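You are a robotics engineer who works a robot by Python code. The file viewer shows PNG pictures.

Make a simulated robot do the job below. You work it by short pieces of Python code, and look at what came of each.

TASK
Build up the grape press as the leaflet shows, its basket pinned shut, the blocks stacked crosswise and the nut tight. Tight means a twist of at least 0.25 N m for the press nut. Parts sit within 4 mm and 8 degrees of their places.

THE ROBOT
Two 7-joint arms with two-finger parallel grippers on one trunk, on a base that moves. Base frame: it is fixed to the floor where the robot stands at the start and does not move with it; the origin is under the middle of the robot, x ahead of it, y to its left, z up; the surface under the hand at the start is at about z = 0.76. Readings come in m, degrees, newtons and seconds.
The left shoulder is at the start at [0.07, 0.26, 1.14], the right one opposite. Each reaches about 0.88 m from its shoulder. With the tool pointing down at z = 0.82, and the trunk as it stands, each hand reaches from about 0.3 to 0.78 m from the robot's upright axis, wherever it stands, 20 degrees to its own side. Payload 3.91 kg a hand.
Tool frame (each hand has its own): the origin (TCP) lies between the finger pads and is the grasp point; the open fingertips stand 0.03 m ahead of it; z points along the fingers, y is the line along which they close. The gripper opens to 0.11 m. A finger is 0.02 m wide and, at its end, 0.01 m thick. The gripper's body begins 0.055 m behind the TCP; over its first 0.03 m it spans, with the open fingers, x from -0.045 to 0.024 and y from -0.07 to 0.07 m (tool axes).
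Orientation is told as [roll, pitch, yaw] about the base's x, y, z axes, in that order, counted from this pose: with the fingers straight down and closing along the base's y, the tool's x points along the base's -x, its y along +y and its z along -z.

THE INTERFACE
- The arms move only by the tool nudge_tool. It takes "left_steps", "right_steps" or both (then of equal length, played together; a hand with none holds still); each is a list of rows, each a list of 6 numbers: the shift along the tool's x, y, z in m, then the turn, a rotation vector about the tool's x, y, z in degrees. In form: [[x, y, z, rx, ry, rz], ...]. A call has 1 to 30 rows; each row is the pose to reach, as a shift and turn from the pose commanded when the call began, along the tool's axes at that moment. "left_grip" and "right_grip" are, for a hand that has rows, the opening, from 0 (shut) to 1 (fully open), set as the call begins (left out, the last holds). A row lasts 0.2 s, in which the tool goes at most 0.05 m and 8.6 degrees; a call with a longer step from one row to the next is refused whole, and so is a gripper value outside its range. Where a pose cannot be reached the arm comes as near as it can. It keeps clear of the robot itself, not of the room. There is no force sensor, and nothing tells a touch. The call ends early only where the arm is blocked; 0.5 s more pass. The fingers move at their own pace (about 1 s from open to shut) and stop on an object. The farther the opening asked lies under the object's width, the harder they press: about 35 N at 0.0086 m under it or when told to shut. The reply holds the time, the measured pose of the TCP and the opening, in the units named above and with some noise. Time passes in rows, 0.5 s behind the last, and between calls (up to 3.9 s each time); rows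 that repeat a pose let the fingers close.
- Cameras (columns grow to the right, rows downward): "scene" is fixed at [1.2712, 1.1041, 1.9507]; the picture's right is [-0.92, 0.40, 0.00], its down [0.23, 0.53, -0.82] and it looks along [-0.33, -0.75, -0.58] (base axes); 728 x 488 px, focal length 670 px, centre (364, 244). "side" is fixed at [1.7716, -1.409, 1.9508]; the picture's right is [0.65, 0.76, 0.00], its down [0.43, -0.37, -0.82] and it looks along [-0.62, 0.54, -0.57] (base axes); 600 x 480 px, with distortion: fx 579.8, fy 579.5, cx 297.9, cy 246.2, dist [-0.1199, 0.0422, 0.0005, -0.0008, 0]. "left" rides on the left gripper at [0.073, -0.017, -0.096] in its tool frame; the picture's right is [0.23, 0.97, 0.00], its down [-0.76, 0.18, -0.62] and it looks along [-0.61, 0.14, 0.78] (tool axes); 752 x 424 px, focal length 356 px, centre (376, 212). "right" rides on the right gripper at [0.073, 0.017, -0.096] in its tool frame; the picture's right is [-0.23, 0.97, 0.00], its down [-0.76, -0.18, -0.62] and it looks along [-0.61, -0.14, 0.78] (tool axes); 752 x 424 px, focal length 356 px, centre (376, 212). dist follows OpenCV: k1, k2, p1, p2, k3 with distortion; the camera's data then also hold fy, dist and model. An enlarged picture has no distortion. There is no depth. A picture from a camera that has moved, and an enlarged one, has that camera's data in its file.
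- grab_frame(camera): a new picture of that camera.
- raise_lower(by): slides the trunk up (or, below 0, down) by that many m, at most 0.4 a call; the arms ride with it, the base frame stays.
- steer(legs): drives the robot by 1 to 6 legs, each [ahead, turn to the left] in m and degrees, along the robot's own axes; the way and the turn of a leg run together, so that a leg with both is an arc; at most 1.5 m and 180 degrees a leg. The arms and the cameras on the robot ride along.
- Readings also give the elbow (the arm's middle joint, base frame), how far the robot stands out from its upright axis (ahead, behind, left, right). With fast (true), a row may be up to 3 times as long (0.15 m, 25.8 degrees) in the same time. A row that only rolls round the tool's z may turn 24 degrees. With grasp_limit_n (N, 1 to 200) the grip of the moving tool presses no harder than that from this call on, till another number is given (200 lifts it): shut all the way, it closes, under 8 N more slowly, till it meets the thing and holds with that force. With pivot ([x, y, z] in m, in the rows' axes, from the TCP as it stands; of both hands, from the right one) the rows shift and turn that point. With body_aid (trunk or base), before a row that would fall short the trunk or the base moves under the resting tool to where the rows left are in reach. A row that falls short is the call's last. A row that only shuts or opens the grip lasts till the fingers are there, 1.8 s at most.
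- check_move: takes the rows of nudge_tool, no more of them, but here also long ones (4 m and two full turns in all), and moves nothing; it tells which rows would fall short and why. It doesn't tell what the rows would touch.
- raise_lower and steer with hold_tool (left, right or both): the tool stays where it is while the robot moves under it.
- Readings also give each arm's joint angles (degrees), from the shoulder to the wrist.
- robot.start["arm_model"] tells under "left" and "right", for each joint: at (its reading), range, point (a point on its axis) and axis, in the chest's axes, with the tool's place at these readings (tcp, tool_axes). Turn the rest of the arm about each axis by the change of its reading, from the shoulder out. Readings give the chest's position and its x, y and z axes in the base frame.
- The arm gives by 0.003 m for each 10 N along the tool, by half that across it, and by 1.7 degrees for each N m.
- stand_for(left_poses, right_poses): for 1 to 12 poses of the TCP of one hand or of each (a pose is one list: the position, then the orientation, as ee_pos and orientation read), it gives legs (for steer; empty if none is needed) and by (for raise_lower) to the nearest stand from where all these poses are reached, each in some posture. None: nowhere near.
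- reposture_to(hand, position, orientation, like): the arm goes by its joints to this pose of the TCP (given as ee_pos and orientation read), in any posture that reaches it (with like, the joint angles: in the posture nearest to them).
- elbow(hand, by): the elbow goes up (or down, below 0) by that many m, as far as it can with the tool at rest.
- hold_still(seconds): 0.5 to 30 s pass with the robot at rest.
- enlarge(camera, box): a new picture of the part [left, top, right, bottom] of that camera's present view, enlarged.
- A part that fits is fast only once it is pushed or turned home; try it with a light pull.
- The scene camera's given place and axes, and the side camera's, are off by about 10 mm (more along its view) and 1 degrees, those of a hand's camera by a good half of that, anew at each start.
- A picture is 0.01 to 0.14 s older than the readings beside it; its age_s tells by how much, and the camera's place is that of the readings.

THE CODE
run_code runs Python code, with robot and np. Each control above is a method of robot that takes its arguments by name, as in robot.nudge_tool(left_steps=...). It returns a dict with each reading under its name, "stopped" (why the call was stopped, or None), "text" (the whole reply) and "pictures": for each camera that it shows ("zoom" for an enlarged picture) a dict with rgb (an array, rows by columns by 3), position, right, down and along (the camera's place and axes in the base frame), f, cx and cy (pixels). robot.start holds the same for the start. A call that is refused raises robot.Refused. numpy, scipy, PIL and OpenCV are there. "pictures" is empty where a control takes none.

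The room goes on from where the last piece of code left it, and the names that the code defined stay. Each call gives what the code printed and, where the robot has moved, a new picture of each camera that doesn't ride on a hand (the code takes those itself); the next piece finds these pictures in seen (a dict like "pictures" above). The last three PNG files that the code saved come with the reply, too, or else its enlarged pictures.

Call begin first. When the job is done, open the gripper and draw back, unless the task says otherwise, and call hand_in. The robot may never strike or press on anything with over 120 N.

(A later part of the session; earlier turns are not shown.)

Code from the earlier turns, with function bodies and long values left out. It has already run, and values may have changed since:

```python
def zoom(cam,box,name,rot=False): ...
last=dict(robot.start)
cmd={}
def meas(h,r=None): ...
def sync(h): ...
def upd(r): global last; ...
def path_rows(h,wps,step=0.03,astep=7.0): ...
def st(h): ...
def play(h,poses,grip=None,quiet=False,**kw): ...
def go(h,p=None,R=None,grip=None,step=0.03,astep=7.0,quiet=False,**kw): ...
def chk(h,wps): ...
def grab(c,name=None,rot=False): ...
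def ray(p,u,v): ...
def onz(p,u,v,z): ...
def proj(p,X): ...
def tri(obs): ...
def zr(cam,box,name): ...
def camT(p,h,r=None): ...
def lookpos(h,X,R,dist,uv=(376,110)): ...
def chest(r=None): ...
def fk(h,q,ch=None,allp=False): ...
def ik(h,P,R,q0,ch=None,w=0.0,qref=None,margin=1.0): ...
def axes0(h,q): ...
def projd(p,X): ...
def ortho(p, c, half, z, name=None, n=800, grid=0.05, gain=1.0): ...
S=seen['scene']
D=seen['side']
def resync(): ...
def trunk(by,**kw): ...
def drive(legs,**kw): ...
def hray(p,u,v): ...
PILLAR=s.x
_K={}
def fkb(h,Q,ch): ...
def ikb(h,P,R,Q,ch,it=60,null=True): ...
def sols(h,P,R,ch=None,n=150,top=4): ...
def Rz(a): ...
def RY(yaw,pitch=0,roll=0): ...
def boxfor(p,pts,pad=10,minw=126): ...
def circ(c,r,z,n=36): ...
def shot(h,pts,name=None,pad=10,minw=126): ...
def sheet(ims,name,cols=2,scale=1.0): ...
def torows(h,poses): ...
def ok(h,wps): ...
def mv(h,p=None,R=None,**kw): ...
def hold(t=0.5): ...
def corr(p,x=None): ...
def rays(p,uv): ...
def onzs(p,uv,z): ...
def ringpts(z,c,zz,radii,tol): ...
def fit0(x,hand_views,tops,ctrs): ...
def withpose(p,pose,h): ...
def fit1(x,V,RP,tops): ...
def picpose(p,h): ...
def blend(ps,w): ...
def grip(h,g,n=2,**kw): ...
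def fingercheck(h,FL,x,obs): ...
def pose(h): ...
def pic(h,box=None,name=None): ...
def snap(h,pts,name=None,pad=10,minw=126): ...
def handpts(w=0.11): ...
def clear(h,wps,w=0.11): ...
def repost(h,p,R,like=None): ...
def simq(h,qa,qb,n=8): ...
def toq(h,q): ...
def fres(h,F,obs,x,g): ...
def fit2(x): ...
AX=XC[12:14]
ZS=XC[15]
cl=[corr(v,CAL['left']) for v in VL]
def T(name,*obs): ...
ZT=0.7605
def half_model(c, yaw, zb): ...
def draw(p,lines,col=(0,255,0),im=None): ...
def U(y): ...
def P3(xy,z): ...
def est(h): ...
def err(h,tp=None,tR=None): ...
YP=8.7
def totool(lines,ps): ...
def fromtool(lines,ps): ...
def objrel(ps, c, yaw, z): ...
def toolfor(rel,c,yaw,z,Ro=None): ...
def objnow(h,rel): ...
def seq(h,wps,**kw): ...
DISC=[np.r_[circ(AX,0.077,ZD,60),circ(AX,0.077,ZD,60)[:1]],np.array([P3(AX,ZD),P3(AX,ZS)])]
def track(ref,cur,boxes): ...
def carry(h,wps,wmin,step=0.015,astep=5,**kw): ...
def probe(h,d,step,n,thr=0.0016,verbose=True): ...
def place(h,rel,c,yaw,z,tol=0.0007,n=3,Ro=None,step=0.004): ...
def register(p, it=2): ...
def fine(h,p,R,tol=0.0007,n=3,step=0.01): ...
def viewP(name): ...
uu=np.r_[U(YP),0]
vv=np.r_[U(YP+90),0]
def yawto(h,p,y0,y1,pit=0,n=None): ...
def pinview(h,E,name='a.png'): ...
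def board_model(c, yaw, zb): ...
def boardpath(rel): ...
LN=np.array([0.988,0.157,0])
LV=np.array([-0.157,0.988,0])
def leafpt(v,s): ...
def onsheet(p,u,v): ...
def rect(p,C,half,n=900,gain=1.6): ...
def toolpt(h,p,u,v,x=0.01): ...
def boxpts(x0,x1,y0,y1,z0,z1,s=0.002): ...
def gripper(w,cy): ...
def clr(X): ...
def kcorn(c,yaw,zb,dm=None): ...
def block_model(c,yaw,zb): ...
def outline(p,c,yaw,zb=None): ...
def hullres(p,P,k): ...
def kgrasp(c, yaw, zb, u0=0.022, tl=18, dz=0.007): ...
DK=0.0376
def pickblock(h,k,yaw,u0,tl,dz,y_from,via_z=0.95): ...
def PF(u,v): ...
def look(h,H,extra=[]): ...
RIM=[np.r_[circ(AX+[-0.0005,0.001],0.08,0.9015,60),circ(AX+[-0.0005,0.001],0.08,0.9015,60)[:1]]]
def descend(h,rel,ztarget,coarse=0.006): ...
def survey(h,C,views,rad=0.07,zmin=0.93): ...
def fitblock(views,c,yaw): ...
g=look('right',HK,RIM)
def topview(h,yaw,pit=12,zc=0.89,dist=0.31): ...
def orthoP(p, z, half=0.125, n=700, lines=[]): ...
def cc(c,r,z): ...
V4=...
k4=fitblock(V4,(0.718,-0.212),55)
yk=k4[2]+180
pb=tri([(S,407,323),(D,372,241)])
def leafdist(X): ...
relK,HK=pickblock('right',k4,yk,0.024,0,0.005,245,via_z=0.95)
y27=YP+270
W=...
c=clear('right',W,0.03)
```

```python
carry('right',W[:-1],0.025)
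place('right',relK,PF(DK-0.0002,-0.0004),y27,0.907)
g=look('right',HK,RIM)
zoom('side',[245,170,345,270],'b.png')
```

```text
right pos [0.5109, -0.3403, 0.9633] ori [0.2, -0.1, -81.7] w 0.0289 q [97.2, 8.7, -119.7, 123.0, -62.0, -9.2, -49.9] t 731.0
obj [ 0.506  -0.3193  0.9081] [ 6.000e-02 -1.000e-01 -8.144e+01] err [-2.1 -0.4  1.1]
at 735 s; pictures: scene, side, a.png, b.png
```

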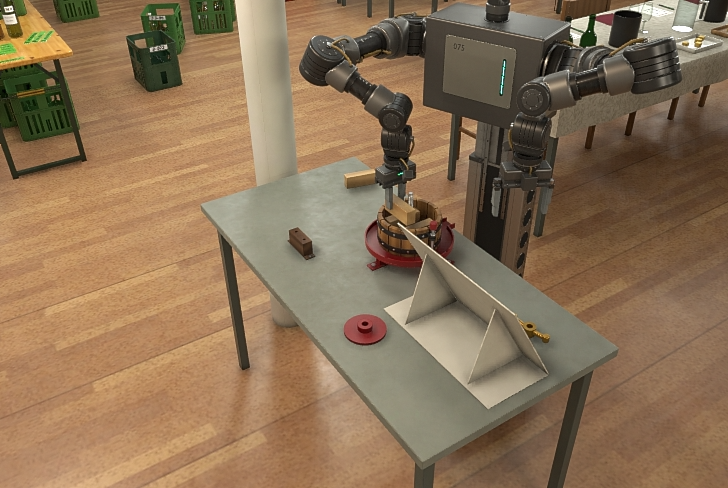

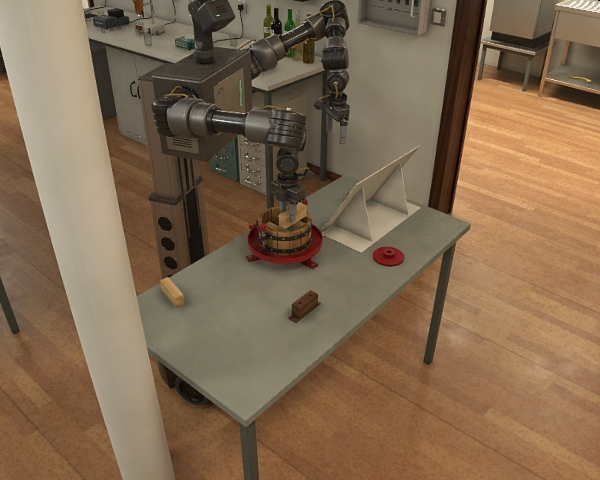

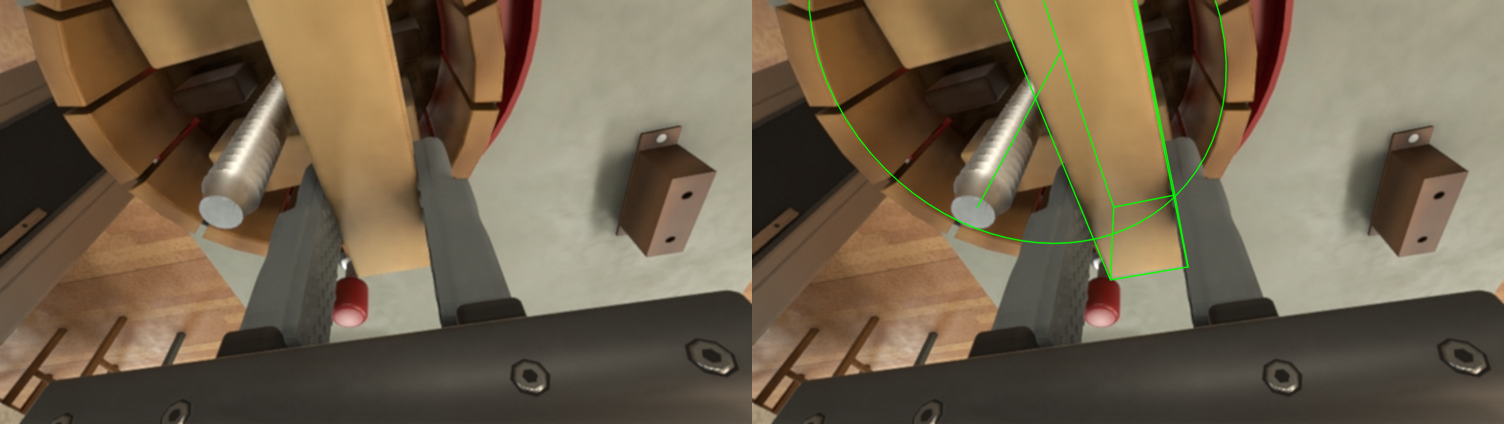

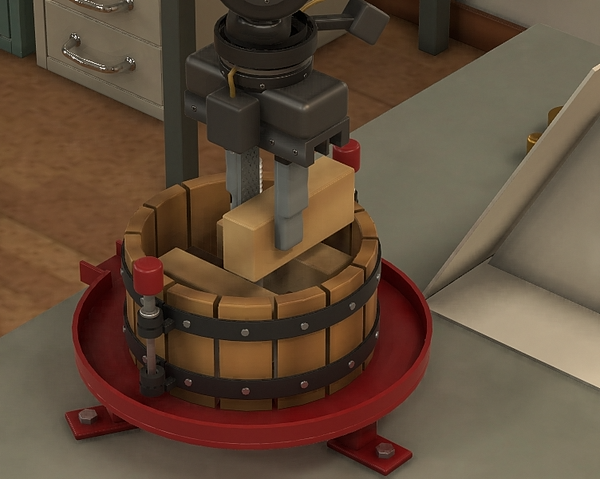

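```python
def trueuv(g,rel,uv):
    e=onz(g,*uv,ZS)-P3(AX,ZS); o=g['pose'][0]+g['pose'][1]@rel[0]-e
    return Rz(-YP)@(o-P3(AX,0))
t=trueuv(g,relK,(222,211)); print(t)
go('right',cmd['right'][0]+0.8*((DK-0.0002-t[0])*uu+(-0.0003-t[1])*vv),quiet=True)
descend('right',relK,0.8805,coarse=0.004)
g=look('right',HK,RIM)
```

```text
[3.66246690e-02 2.38134143e-04 9.08065885e-01]
  cmd [ 0.5129 -0.3441  0.9516] err [-1.9  1.4 -0.2] [-0.04 -0.02 -0.03] 0.0295
  cmd [ 0.5129 -0.3441  0.9469] err [-1.6  2.3 -0.2] [ 0.04 -0.06 -0.1 ] 0.0295
  cmd [ 0.5129 -0.3441  0.9422] err [-2.3  0.9 -0.3] [ 0.03 -0.1  -0.14] 0.0295
  cmd [ 0.5129 -0.3441  0.9375] err [-2.2  0.3 -0.3] [ 0.05 -0.08 -0.13] 0.0295
  cmd [ 0.5129 -0.3441  0.9328] err [-1.2  0.1 -0.5] [-0.05  0.04 -0.04] 0.0295
  cmd [ 0.5129 -0.3441  0.9315] err [-0.7  1.4 -0.9] [-0.1  -0.02 -0.13] 0.0295
  cmd [ 0.5129 -0.3441  0.9302] err [-1.   1.9  0.3] [-0.09 -0.03 -0.14] 0.0295
  cmd [ 0.5129 -0.3441  0.9289] err [-1.9  0.5  0.4] [-0.08  0.01 -0.13] 0.0295
  cmd [ 0.5129 -0.3441  0.9276] err [-2.1  0.6  1.7] [-0.01  0.01 -0.14] 0.0295
  cmd [ 0.5129 -0.3441  0.9263] err [-2.   0.7  2.9] [-0.02  0.11 -0.13] 0.0295
True (array([ 0.50732607, -0.31980622,  0.87988349]), array([-1.08535895e-01, -4.41161576e-03, -8.14340412e+01])) uv [ 0.0365 -0.0012  0.8799]
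at 741 s; pictures: scene, side, a.png
```

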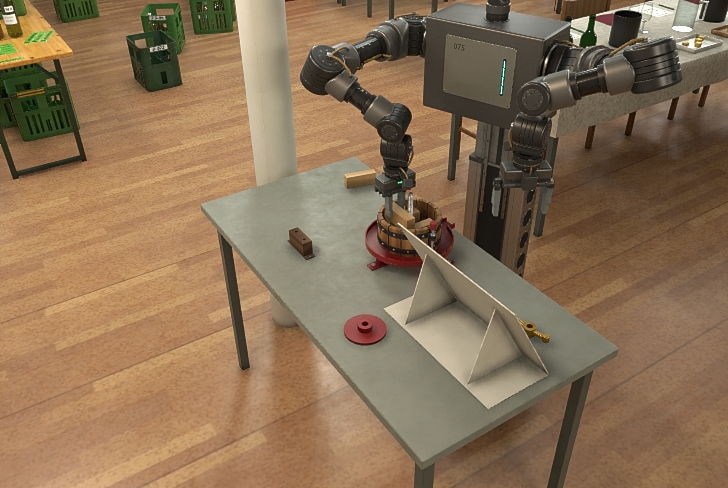

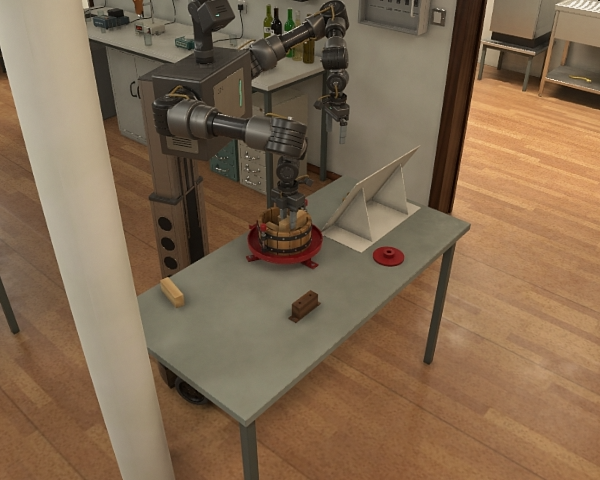

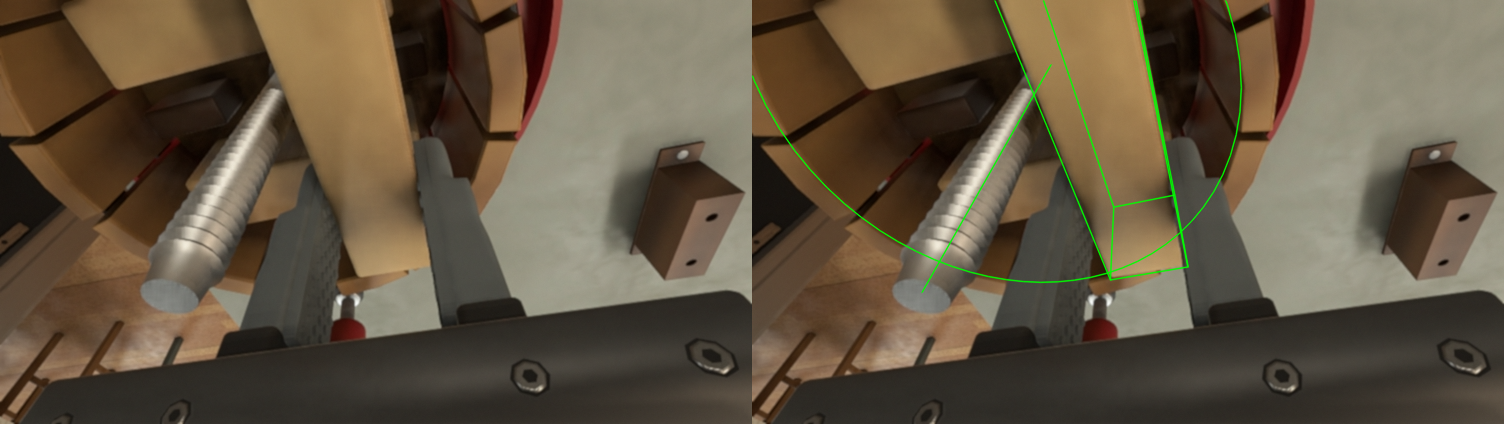

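```python
print(trueuv(g,relK,(169,295)))
go('right',cmd['right'][0]+[0,0,0.0022],quiet=True)
print(grip('right',0.33,4))
mv('right',cmd['right'][0]+[0,0,0.035],step=0.005)
mv('right',cmd['right'][0]+[0,0,0.07],step=0.015)
c0=chest()[0]
def famsol(h,P,R,ch,q0):
    Q,e,Pp=ikb(h,np.array(P,float),R,np.array([q0],float),ch,120); rg=_K[h][7]
    return (int(np.minimum(Q-rg[:,0],rg[:,1]-Q).min()),Q[0].round(0).astype(int).tolist(),Pp[0,3].round(2).tolist()) if e[0]<1e-3 else None
for hd in (0,10,28,45):
    for cz in (1.32,1.42):
        print(hd,cz,famsol('right',*kgrasp((0.435,-0.757),1,ZT,0.024,0,0.005),(P3(c0,cz),Rz(hd)),[70,50,-115,115,-55,-35,150]),famsol('right',*kgrasp((0.435,-0.757),181,ZT,0.024,0,0.005),(P3(c0,cz),Rz(hd)),[70,50,-115,115,-55,-35,-20]))
```

```text
[ 3.71842524e-02 -5.61150249e-04  8.79883495e-01]
0.0363
right pos [0.5112, -0.3423, 0.9632] ori [0.2, -0.1, -81.7] w 0.0363 q [96.2, 8.8, -120.4, 122.6, -61.6, -10.1, -50.5] t 744.8
right pos [0.5116, -0.3439, 1.0323] ori [0.2, 0.0, -81.7] w 0.0363 q [104.9, 10.5, -114.6, 128.3, -64.1, -1.6, -46.0] t 746.2
0 1.32 (24, [61, 51, -109, 116, -58, -33, 147], [0.43, -0.97, 1.19]) (21, [59, 53, -112, 122, -56, -40, -31], [0.41, -0.98, 1.18])
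0 1.42 (35, [41, 47, -95, 96, -49, -35, 126], [0.39, -0.95, 1.21]) (38, [37, 50, -96, 103, -45, -40, -54], [0.36, -0.96, 1.21])
10 1.32 (22, [50, 64, -101, 121, -54, -38, 145], [0.44, -0.97, 1.19]) (17, [44, 66, -102, 126, -50, -45, -35], [0.43, -0.98, 1.18])
10 1.42 (40, [27, 57, -84, 102, -43, -38, 125], [0.41, -0.95, 1.22]) (36, [22, 59, -86, 107, -37, -43, -57], [0.38, -0.96, 1.22])
28 1.32 (17, [15, 82, -87, 126, -24, -42, 133], [0.51, -0.94, 1.24]) (14, [8, 81, -91, 129, -10, -48, -55], [0.5, -0.95, 1.23])
28 1.42 (36, [-3, 69, -70, 107, -20, -38, 122], [0.48, -0.93, 1.25]) (33, [-2, 68, -81, 110, -8, -42, -61], [0.47, -0.93, 1.25])
45 1.32 (20, [-14, 84, -94, 124, 22, -38, 120], [0.62, -0.84, 1.25]) (18, [-20, 78, -97, 125, 37, -42, -71], [0.59, -0.85, 1.22])
45 1.42 (38, [-15, 71, -86, 105, 13, -33, 125], [0.58, -0.84, 1.27]) (37, [-16, 67, -92, 107, 23, -37, -60], [0.57, -0.84, 1.25])
at 746 s; pictures: scene, side
```

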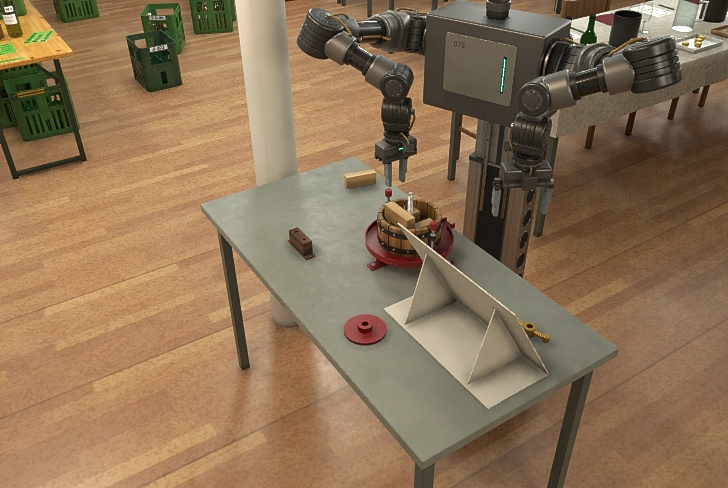

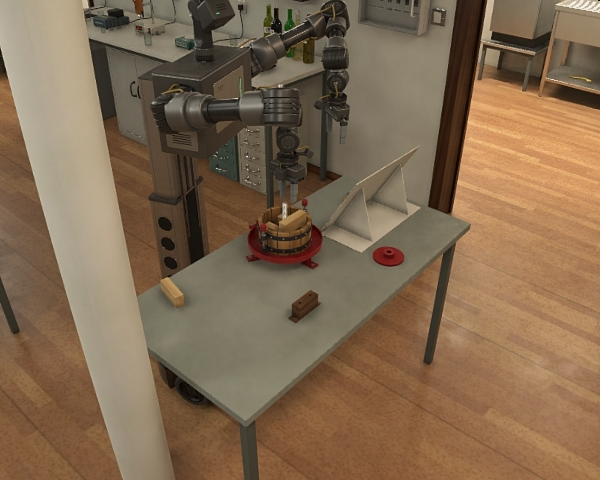

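```python
trunk(1.42-chest()[0][2],hold_tool='right')
def elb(h='right'):
    e=np.array(last[h+'_elbow']); d=np.hypot(*(e[:2]-PILLAR[:2]))-0.08; print('   elbow',e,'pillar gap',round(d,3)); return d
for p,R in [([0.58,-0.48,1.02],RY(230)),([0.57,-0.60,0.98],RY(181)),([0.53,-0.68,0.96],RY(181)),([0.49,-0.73,0.945],RY(181))]:
    mv('right',p,R,grip=1,astep=8)
    if elb()<0.11: break
hold(); C1=np.array([0.435,-0.757,0.79])
V1=[snap('right',np.r_[circ(C1,0.07,0.76),circ(C1,0.07,0.81)],'a.png',pad=0)]
```

```text
chest [0.1305, -0.433, 1.421]
left pos [0.3593, 0.0197, 1.2006] ori [-0.2, 0.1, 69.8] w 0.1097 q [121.3, 41.9, -126.3, 130.7, -64.5, 8.4, -145.0] t 748.5
right pos [0.5106, -0.3425, 1.0329] ori [0.2, 0.0, -81.7] w 0.0363 q [91.8, 8.3, -122.6, 119.0, -60.3, -13.6, -53.6] t 748.5
right pos [0.5799, -0.4808, 1.0193] ori [0.0, 0.2, -130.0] w 0.1096 q [88.4, 35.7, -124.3, 125.3, -60.4, -20.8, -27.4] t 750.4
   elbow [ 0.6916 -0.6528  1.398 ] pillar gap 0.358
right pos [0.5706, -0.6023, 0.9779] ori [-0.3, 0.1, -178.9] w 0.1096 q [77.9, 57.1, -123.6, 127.4, -56.2, -30.6, -0.2] t 752.3
   elbow [ 0.6537 -0.7939  1.3623] pillar gap 0.217
right pos [0.5311, -0.6804, 0.9603] ori [-0.1, 0.1, -179.1] w 0.1096 q [68.6, 71.5, -123.3, 129.5, -47.0, -36.8, -17.6] t 753.6
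   elbow [ 0.5952 -0.8773  1.3562] pillar gap 0.147
right pos [0.4924, -0.7309, 0.9443] ori [-0.1, 0.1, -179.1] w 0.1096 q [59.4, 79.7, -125.0, 129.5, -32.9, -40.2, -33.6] t 755.2
   elbow [ 0.5507 -0.9211  1.3588] pillar gap 0.129
at 756 s; pictures: scene, side, a.png
```

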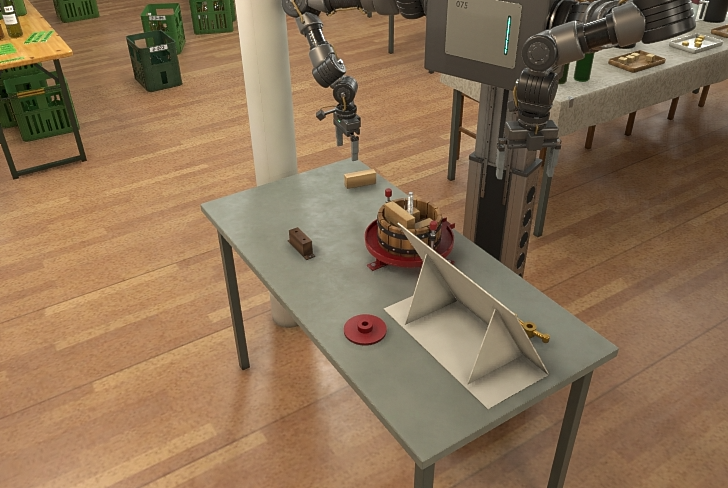

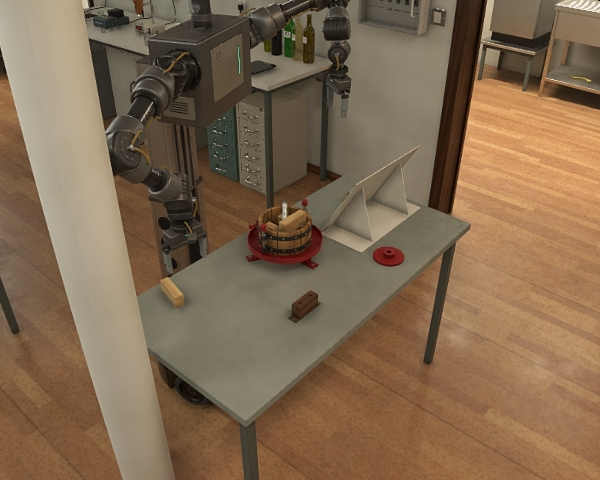

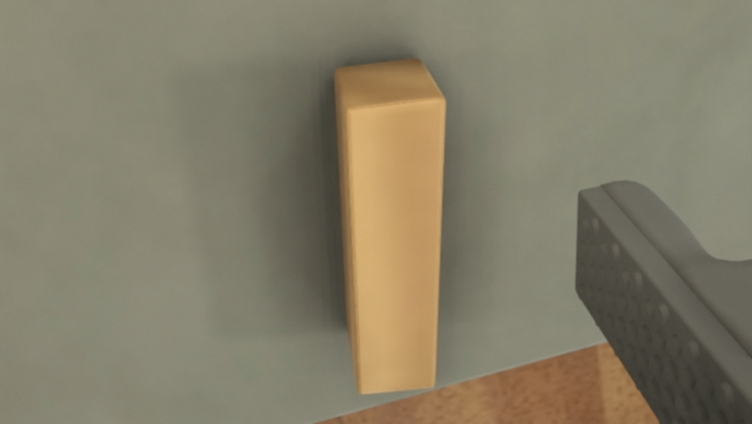

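```python
mv('right',[0.45,-0.735,0.935],RY(235),astep=8); elb(); hold()
V1.append(snap('right',np.r_[circ(C1,0.07,0.76),circ(C1,0.07,0.81)],pad=0))
k1=fitblock(V1,(0.435,-0.757),1)
sheet([draw(p,block_model(k1[:2],k1[2],ZT)) for p in V1],'b.png')
yk=k1[2]+180
relK,HK=pickblock('right',k1,yk,0.024,0,0.005,235,via_z=0.91); elb()
```

```text
right pos [0.4502, -0.7338, 0.9344] ori [0.2, -0.2, -124.8] w 0.1096 q [50.2, 78.6, -125.2, 131.2, -22.9, -46.6, -93.3] t 757.6
   elbow [ 0.5465 -0.921   1.3476] pillar gap 0.132
block [ 0.43   -0.7649 -5.8693] med 0.37
clear [0.48  0.25  0.314]
right pos [0.4063, -0.7624, 0.8703] ori [0.0, 0.0, 174.1] w 0.0568 q [28.3, 73.4, -120.8, 120.5, 2.1, -45.1, -49.1] t 760.4
  err mm [ 0.7  0.3 -0.8] deg [-0.01 -0.07  0.16] w 0.0568
width 0.0293
right pos [0.4073, -0.7631, 0.8259] ori [0.0, 0.0, 174.3] w 0.0293 q [27.1, 67.4, -121.9, 111.8, 3.8, -41.8, -46.9] t 767.6
   elbow [ 0.5309 -0.898   1.2649] pillar gap 0.159
at 769 s; pictures: scene, side, b.png, a.png
```

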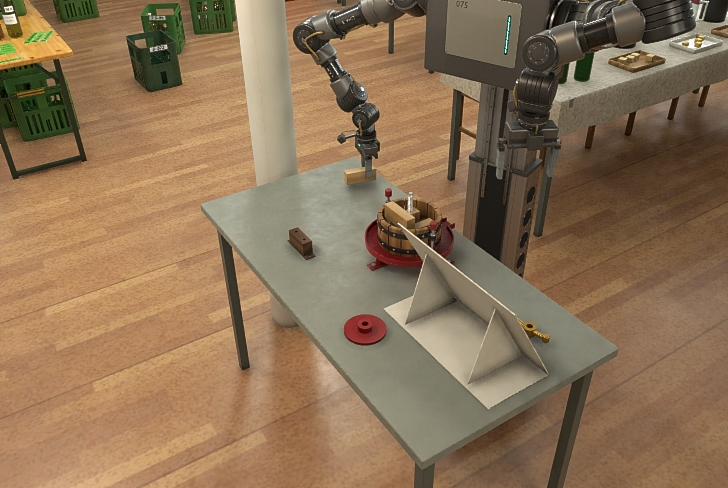

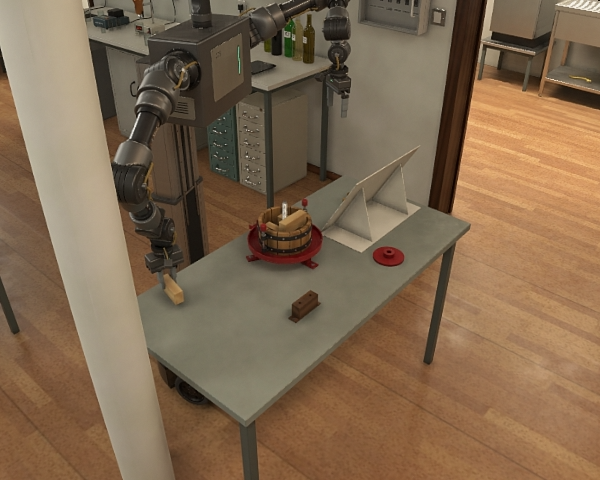

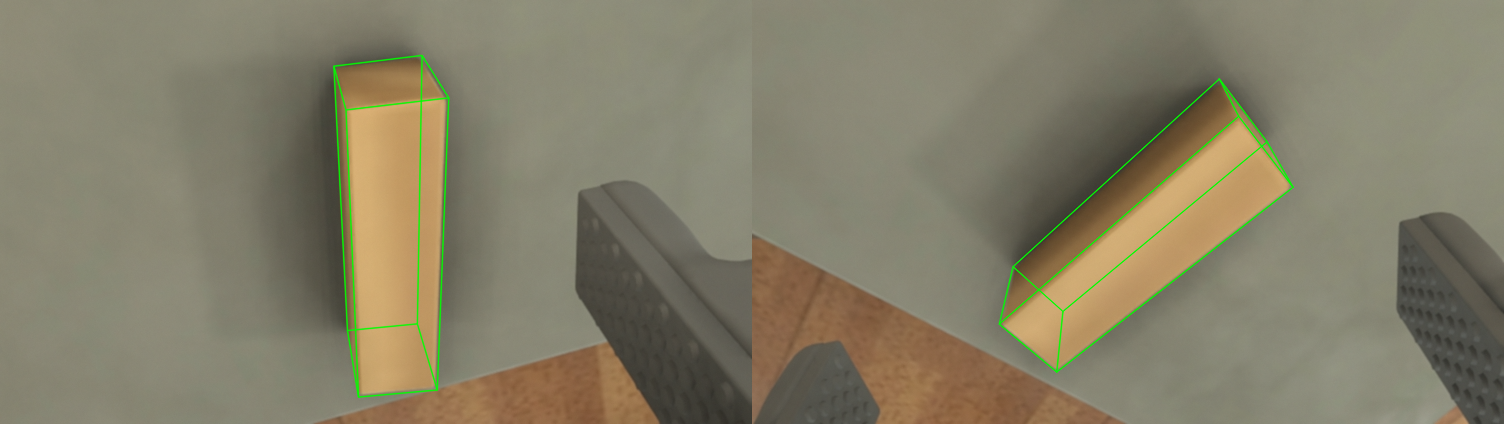

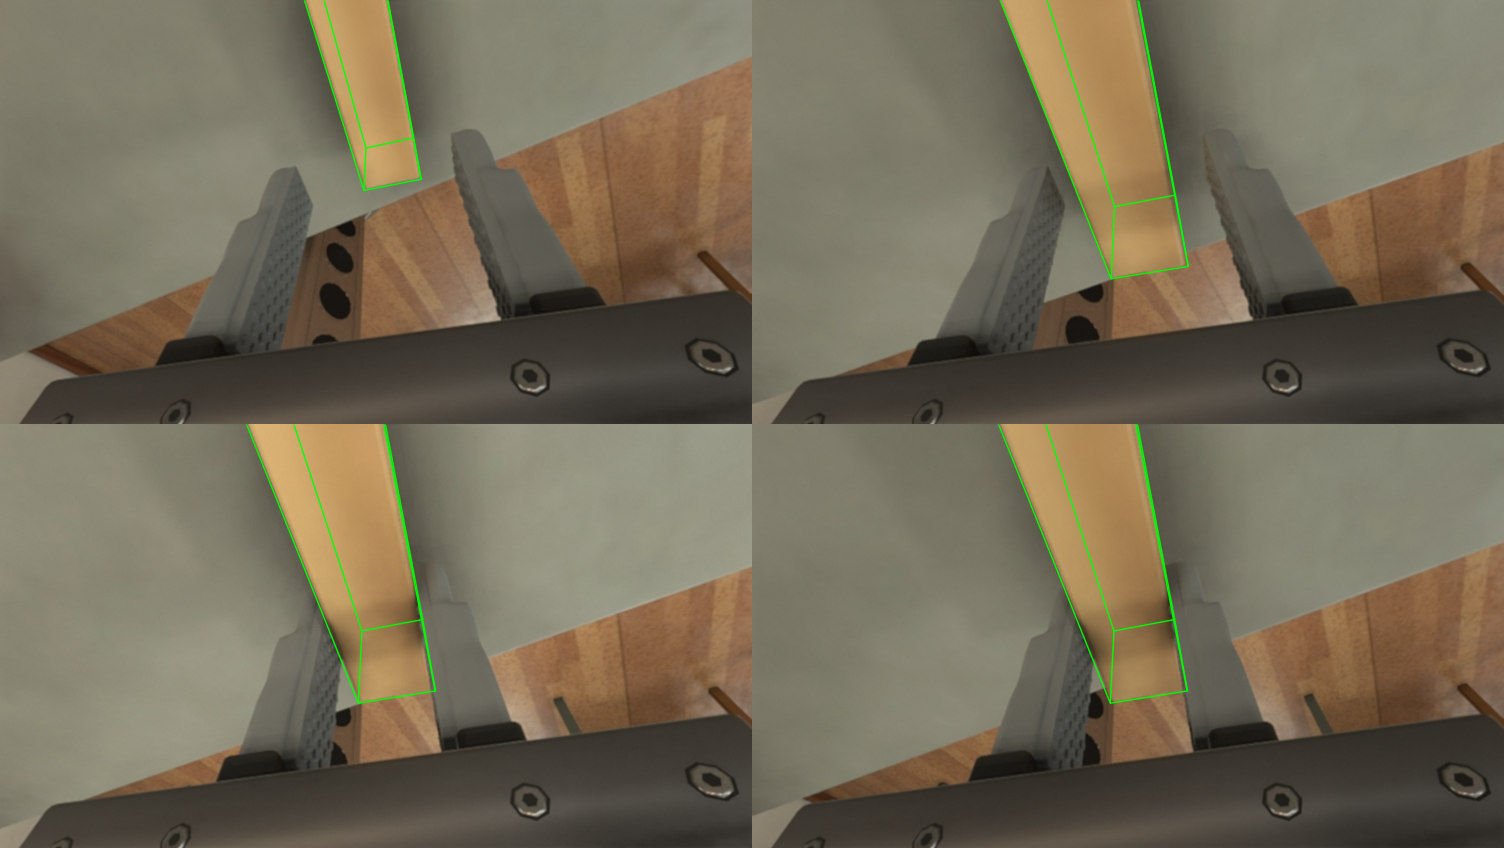

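```python
y9b=YP+90
W=[toolfor(relK,(0.47,-0.73),yk,0.80),toolfor(relK,(0.53,-0.64),yk-40,0.84),toolfor(relK,(0.52,-0.56),y9b,0.90),toolfor(relK,PF(-0.005,-0.20),y9b,0.94),toolfor(relK,PF(-DK-0.006,-0.11),y9b,0.94),toolfor(relK,PF(-DK-0.004,0),y9b,0.94),toolfor(relK,PF(-DK,0),y9b,0.915),toolfor(relK,PF(-DK,0),y9b,0.881)]
c=clear('right',W,0.03); print(c,ok('right',W))
carry('right',W[:-1],0.025); elb()
place('right',relK,PF(-DK+0.0002,-0.0004),y9b,0.907)
g=look('right',HK,RIM)
zoom('side',[245,170,345,270],'b.png')
```

```text
[0.113 0.252 0.005] True
right pos [0.4325, -0.3054, 0.9636] ori [-0.1, 0.1, 98.8] w 0.0293 q [76.0, -2.6, -119.5, 108.9, -67.1, -22.4, 129.9] t 780.9
   elbow [ 0.6111 -0.4201  1.3252] pillar gap 0.593
obj [ 0.434  -0.3301  0.9056] [-1.500e-01  7.000e-02  9.866e+01] err [-0.1  0.1 -1.4]
at 783 s; pictures: scene, side, a.png, b.png
```

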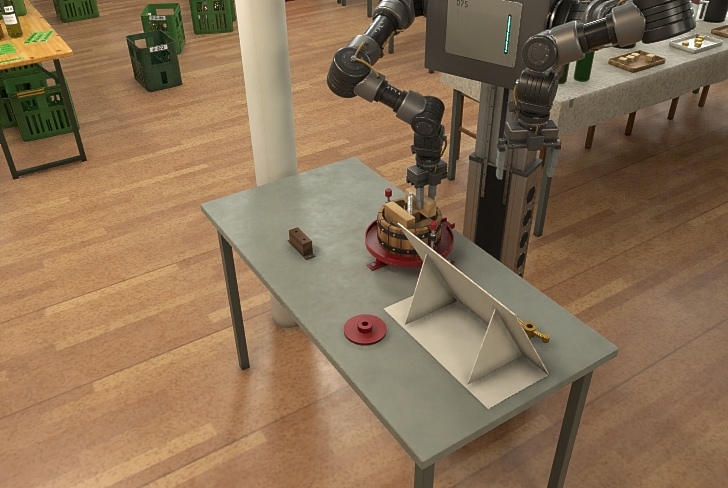

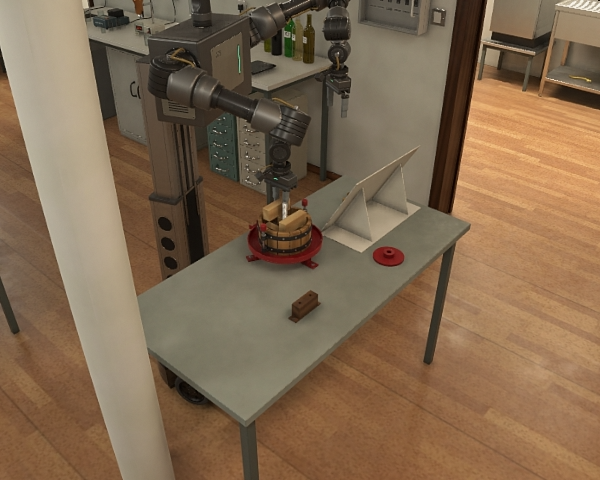

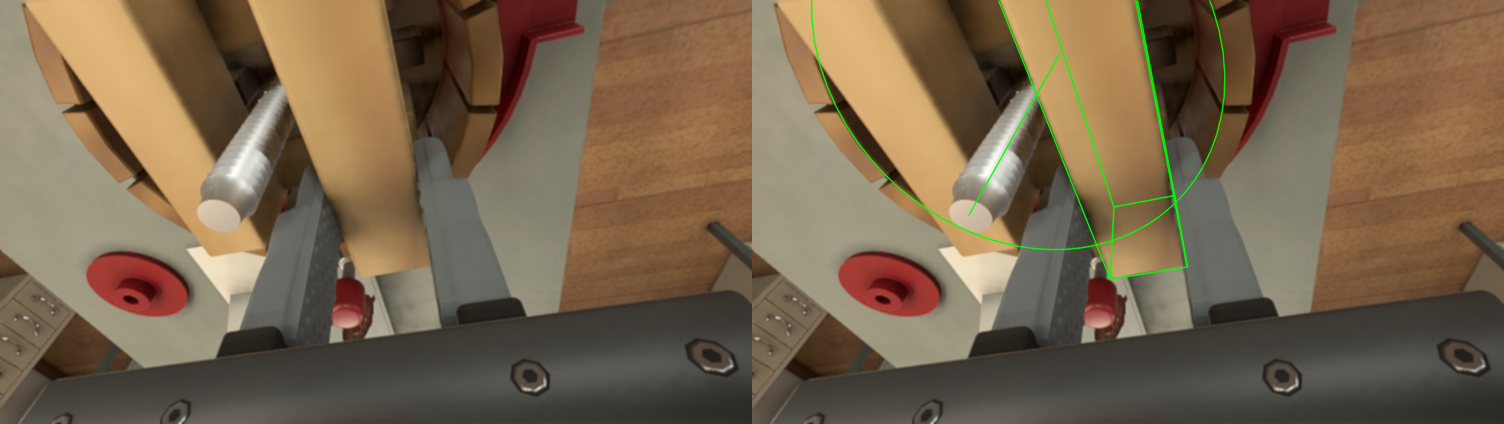

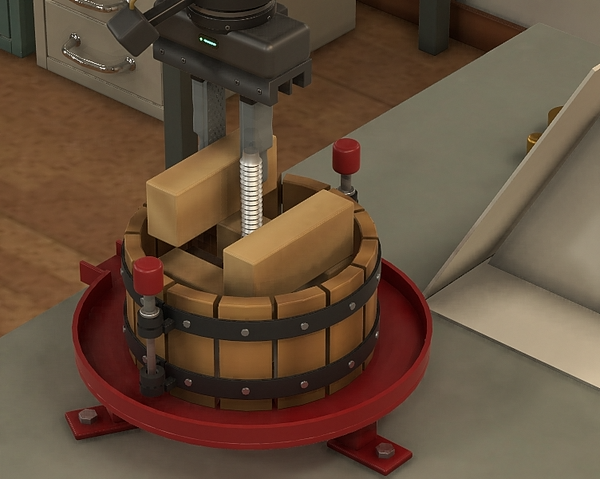

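```python
t=trueuv(g,relK,(219,215)); print(t)
go('right',cmd['right'][0]+0.8*((-DK+0.0002-t[0])*uu+(-0.0003-t[1])*vv),quiet=True)
if descend('right',relK,0.8805,coarse=0.004):
    go('right',cmd['right'][0]+[0,0,0.0018],quiet=True)
    print(grip('right',0.33,4))
    mv('right',cmd['right'][0]+[0,0,0.035],step=0.005)
    mv('right',cmd['right'][0]+[0,0,0.07],step=0.015)
    grip('right',1,1)
    TV=[topview('right',y,zc=0.91,dist=0.30) for y in (110,200)]
    L2M=[block_model(PF(s*DK,0),YP+90,0.8805)[0] for s in (1,-1)]
    sheet([orthoP(p,0.9265,lines=L2M) for p in TV],'a.png')
```

```text
[-3.69395019e-02 -2.83646191e-04  9.05627192e-01]
  cmd [ 0.43   -0.3077  0.9524] err [ 0.9  0.3 -0. ] [-0.02 -0.15 -0.05] 0.0293
  cmd [ 0.43   -0.3077  0.9477] err [ 1.7  0.4 -0.4] [-0.12 -0.26 -0.02] 0.0293
  cmd [ 0.43   -0.3077  0.943 ] err [ 0.9 -0.  -1. ] [-0.1  -0.17  0.01] 0.0293
  cmd [ 0.43   -0.3077  0.9383] err [ 0.8  0.8 -2. ] [-0.02 -0.16 -0.01] 0.0293
  cmd [ 0.43   -0.3077  0.9336] err [ 1.1  1.4 -1.6] [-0.02 -0.12 -0.05] 0.0293
  cmd [ 0.43   -0.3077  0.9323] err [ 0.7 -0.7  0.2] [-0.04 -0.15 -0.05] 0.0293
  cmd [ 0.43   -0.3077  0.931 ] err [ 1.9 -0.6 -0.9] [-0.02 -0.18 -0.03] 0.0293
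  cmd [ 0.43   -0.3077  0.9297] err [ 1.4 -0.1 -0.3] [-0.04 -0.14 -0.03] 0.0293
  cmd [ 0.43   -0.3077  0.9284] err [ 1.4 -0.1  1. ] [-0.05 -0.13 -0.02] 0.0293
  cmd [ 0.43   -0.3077  0.9271] err [ 1.1 -0.4  2.2] [-0.04 -0.07  0.03] 0.0293
True (array([ 0.43469055, -0.33107557,  0.87921267]), array([-6.26177533e-02,  5.18749743e-02,  9.87316401e+01])) uv [-0.037  -0.0013  0.8792]
0.0364
right pos [0.4309, -0.3078, 0.9633] ori [-0.1, 0.1, 98.9] w 0.0364 q [76.2, -2.6, -120.1, 109.2, -66.3, -22.4, 129.9] t 793.4
right pos [0.4291, -0.3074, 1.0332] ori [-0.2, 0.1, 98.9] w 0.0364 q [84.7, -2.8, -114.6, 118.9, -71.0, -16.2, 139.4] t 794.9
right pos [0.4665, -0.3409, 1.0929] ori [-0.2, 12.0, 110.0] w 0.1099 q [99.4, -5.3, -118.8, 122.2, -68.8, 0.8, 131.7] t 796.9
right pos [0.4865, -0.3307, 1.0922] ori [0.1, 12.0, -159.8] w 0.1099 q [101.7, -3.5, -122.2, 130.8, -66.2, -19.5, 48.0] t 800.1
at 801 s; pictures: scene, side, a.png
```

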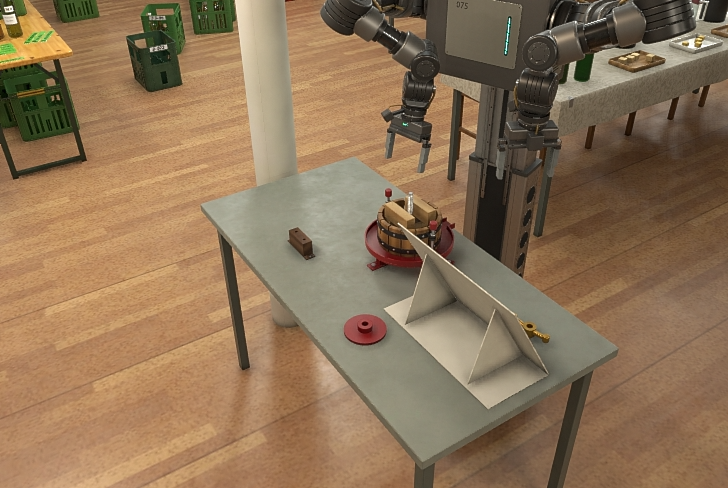

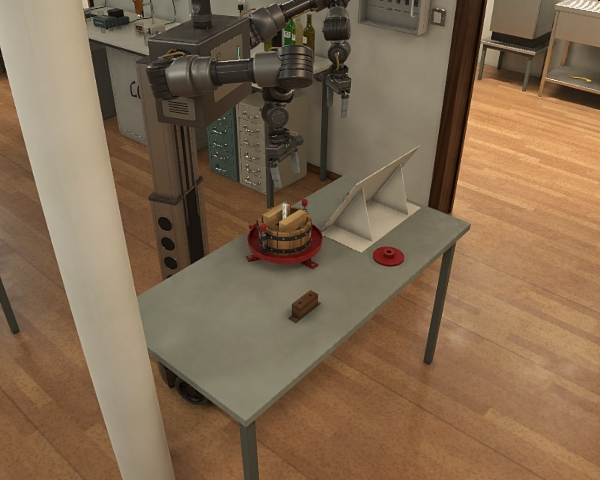

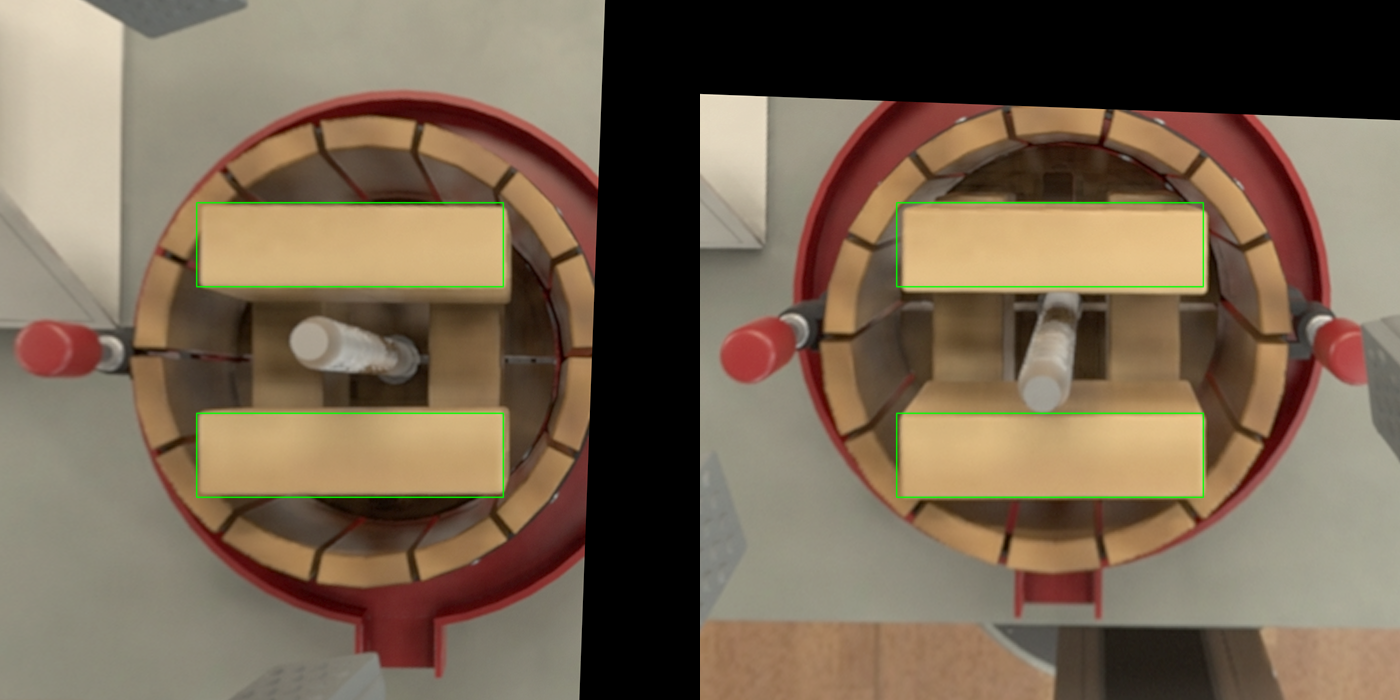

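```python
PL=np.array([0.735,-0.085])
for hd in (35,45,55):
    for cz in (1.22,1.3):
        print(hd,cz,famsol('right',P3(PL,0.805),RY(200),(P3(c0,cz),Rz(hd)),[80,0,-120,50,-60,20,-20]),famsol('right',P3(AX,0.97),RY(200),(P3(c0,cz),Rz(hd)),[100,0,-120,120,-60,0,40]))
```

```text
35 1.22 None (6, [115, 8, -118, 137, -56, 1, 49], [0.64, -0.42, 1.37])
35 1.3 None (11, [101, 6, -122, 132, -60, -11, 45], [0.65, -0.4, 1.36])
45 1.22 (15, [82, -2, -132, 30, -59, 30, -22], [0.6, -0.28, 1.15]) None
45 1.3 None (2, [101, 14, -126, 141, -60, -17, 55], [0.67, -0.35, 1.35])
55 1.22 (23, [85, 21, -119, 57, -61, 12, -15], [0.68, -0.29, 1.17]) None
55 1.3 (26, [74, 15, -117, 39, -58, 13, -24], [0.65, -0.28, 1.18]) None
at 801 s; pictures: none, as the robot has not moved
```

```python
W=[([0.58,-0.36,1.09],RY(190)),([0.72,-0.33,1.03],RY(180))]; print(clear('right',W)); seq('right',W)
drive([[0,27]],hold_tool='right'); trunk(1.26-chest()[0][2],hold_tool='right'); print(last['right_elbow'])
mv('right',[0.76,-0.2,1.0],RY(160))
VP=survey('right',P3(PL,0.775),[(150,5,0.27,(376,110)),(200,5,0.27,(376,110)),(240,5,0.28,(376,110))],rad=0.06,zmin=0.92)
sheet(VP,'b.png'); print(last['right_elbow'])
```

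```text
[0.111 0.579 0.098]
right pos [0.7206, -0.3295, 1.0297] ori [0.1, -0.2, -179.7] w 0.1099 q [93.4, 15.5, -127.8, 81.9, -53.8, 8.3, 5.7] t 803.4
[0.1291, -0.4321, 55.0] chest [0.1321, -0.4328, 1.4239] [0.489, 0.284, 0.575, 0.646]
chest [0.1316, -0.4323, 1.2611]
left pos [0.1326, 0.0734, 1.038] ori [-0.1, 0.2, 96.8] w 0.1097 q [120.5, 42.1, -125.5, 130.8, -64.9, 7.9, -144.4] t 811.0
right pos [0.722, -0.3332, 1.0294] ori [0.2, -0.3, 179.7] w 0.1099 q [123.5, 60.5, -130.3, 120.3, -73.3, 8.7, 20.4] t 811.0
[0.7475, -0.5592, 1.3582]
right pos [0.7591, -0.1997, 1.0014] ori [0.1, 0.1, 160.1] w 0.1099 q [110.4, 41.1, -126.8, 92.1, -66.4, 14.3, 33.6] t 813.1
[ 0.744 -0.098  0.93 ] [0.049 0.753 0.24 ]
right pos [0.7421, -0.0988, 0.9299] ori [-0.3, 5.2, 150.1] w 0.1099 q [97.4, 22.7, -125.3, 69.4, -65.0, 13.5, 42.7] t 815.1
[ 0.751 -0.086  0.93 ] [0.055 0.833 0.259]
right pos [0.75, -0.0865, 0.9303] ori [-0.1, 5.1, -159.8] w 0.1099 q [97.0, 24.2, -123.6, 69.4, -62.2, 11.4, -7.9] t 818.7
[ 0.75  -0.074  0.94 ] [0.049 0.836 0.299]
right pos [0.7483, -0.0745, 0.9408] ori [0.2, 5.0, -120.0] w 0.1099 q [98.2, 24.4, -124.5, 69.0, -59.3, 14.2, -47.7] t 821.9
[0.6984, -0.3137, 1.292]
at 823 s; pictures: scene, side, b.png
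```

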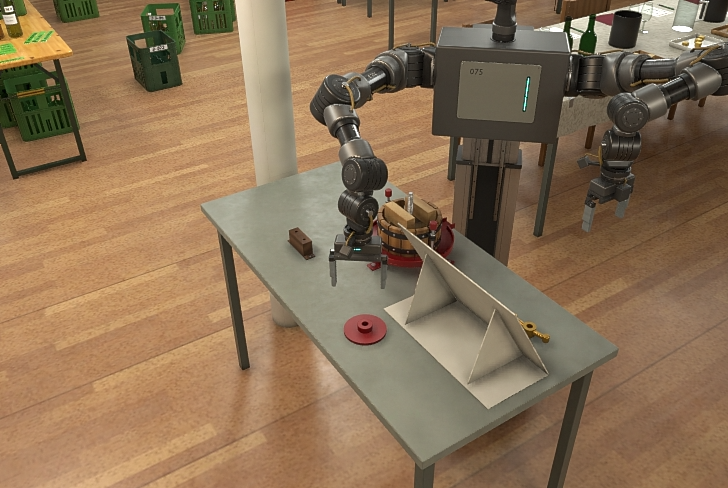

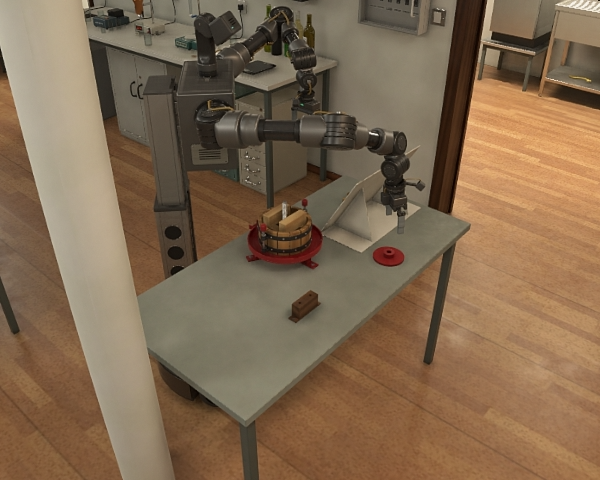

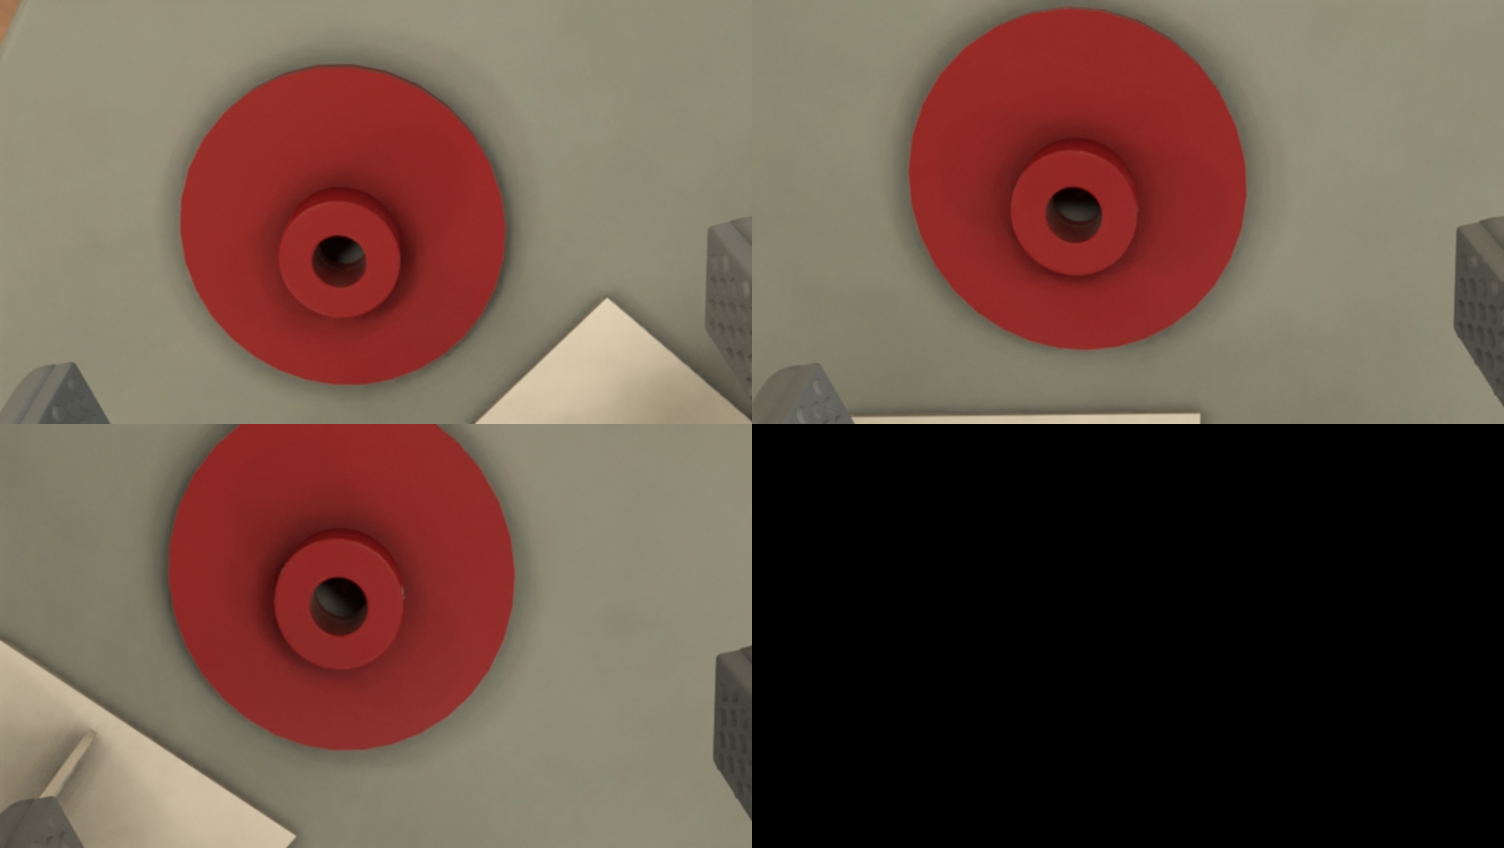

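```python
v=VP
hp=T('hub top',(v[0],339,261),(v[1],322,214),(v[2],339,182),(cl[10],184,374))
T('hub top (right only)',(v[0],339,261),(v[1],322,214),(v[2],339,182))
for p,(a,b_),(h0,h1_),(p0,p1) in [(v[0],((279,258),(401,258)),((312,261),(366,261)),((180,222),(506,226))),(v[2],((274,177),(404,177)),((310,182),(369,182)),((169,145),(515,155)))]:
    print('hub',np.linalg.norm(onz(p,*a,hp[2])-onz(p,*b_,hp[2])).round(4),'hole',np.linalg.norm(onz(p,*h0,hp[2])-onz(p,*h1_,hp[2])).round(4),'plate',np.linalg.norm(onz(p,*p0,ZT+0.006)-onz(p,*p1,ZT+0.006)).round(4))
zoom('side',[363,235,413,275],'b.png'); zoom('scene',[335,305,395,350],'c.png')
```

```text
hub top [ 0.7353 -0.0674  0.786 ] [0.0007, 0.0002, 0.0006, 0.0013]
hub top (right only) [ 0.7348 -0.067   0.7856] [0.0003, 0.0004, 0.0]
hub 0.0398 hole 0.0177 plate 0.1121
hub 0.0399 hole 0.0182 plate 0.1123
at 823 s; pictures: b.png, c.png
```

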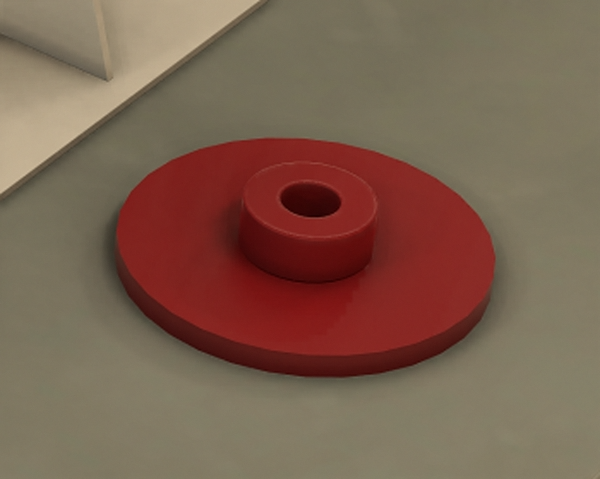

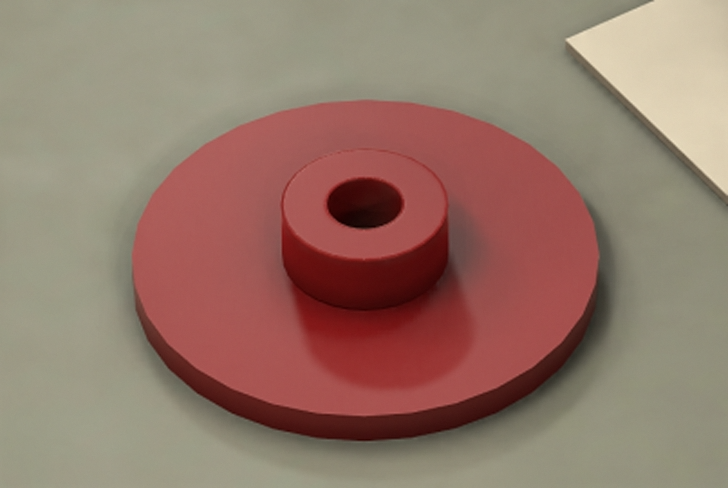

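```python
PLc=np.array([0.7351,-0.0672])
def plate_model(c,zb): return [cc(c,0.055,zb+0.008),cc(c,0.02,zb+0.026),cc(c,0.009,zb+0.026)]
G=P3(PLc,0.7985); RG=RY(190)
W=[(G+[0.005,0,0.1],RG),(G+[0,0,0.04],RG)]; print(clear('right',W+[(G,RG)],0.065))
seq('right',W,grip=0.6)
fine('right',G,RG); pre=pic('right'); MP=plate_model(PLc,ZT)
print(grip('right',0.0,6)); hold(); g0=pic('right')
GP=blend([g0['pose'],pre['pose']],(1,1))
ch=PLc+((GP[0][:2]-PLc)@U(280))*U(280)
relP=objrel(GP,ch,190,ZT); HP=totool(plate_model(ch,ZT),GP)
mv('right',cmd['right'][0]+[0,0,0.012],step=0.003); hold(3); g1=pic('right'); err('right')
zp=pic('right',[290,90,470,192])
sheet([draw(pre,MP),draw(g0,fromtool(HP,g0['pose'])),draw(g1,fromtool(HP,g1['pose'])),draw(zp,fromtool(HP,zp['pose']))],'a.png')
```

```text
[0.05  0.852 0.283]
right pos [0.7361, -0.0686, 0.8383] ori [0.1, 0.2, -170.1] w 0.0655 q [82.4, 17.0, -116.2, 47.6, -63.6, 12.8, -9.9] t 825.7
  err mm [0.1 0.6 0.4] deg [-0.03 -0.19  0.02] w 0.0655
0.0397
right pos [0.7356, -0.0667, 0.8102] ori [0.0, 0.2, -170.0] w 0.0397 q [79.2, 14.6, -117.4, 41.7, -61.3, 14.2, -11.9] t 833.1
  err mm [-0.7 -0.2 -0.4] deg [ 0.04 -0.18 -0.02] w 0.0397
at 836 s; pictures: scene, side, a.png
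```

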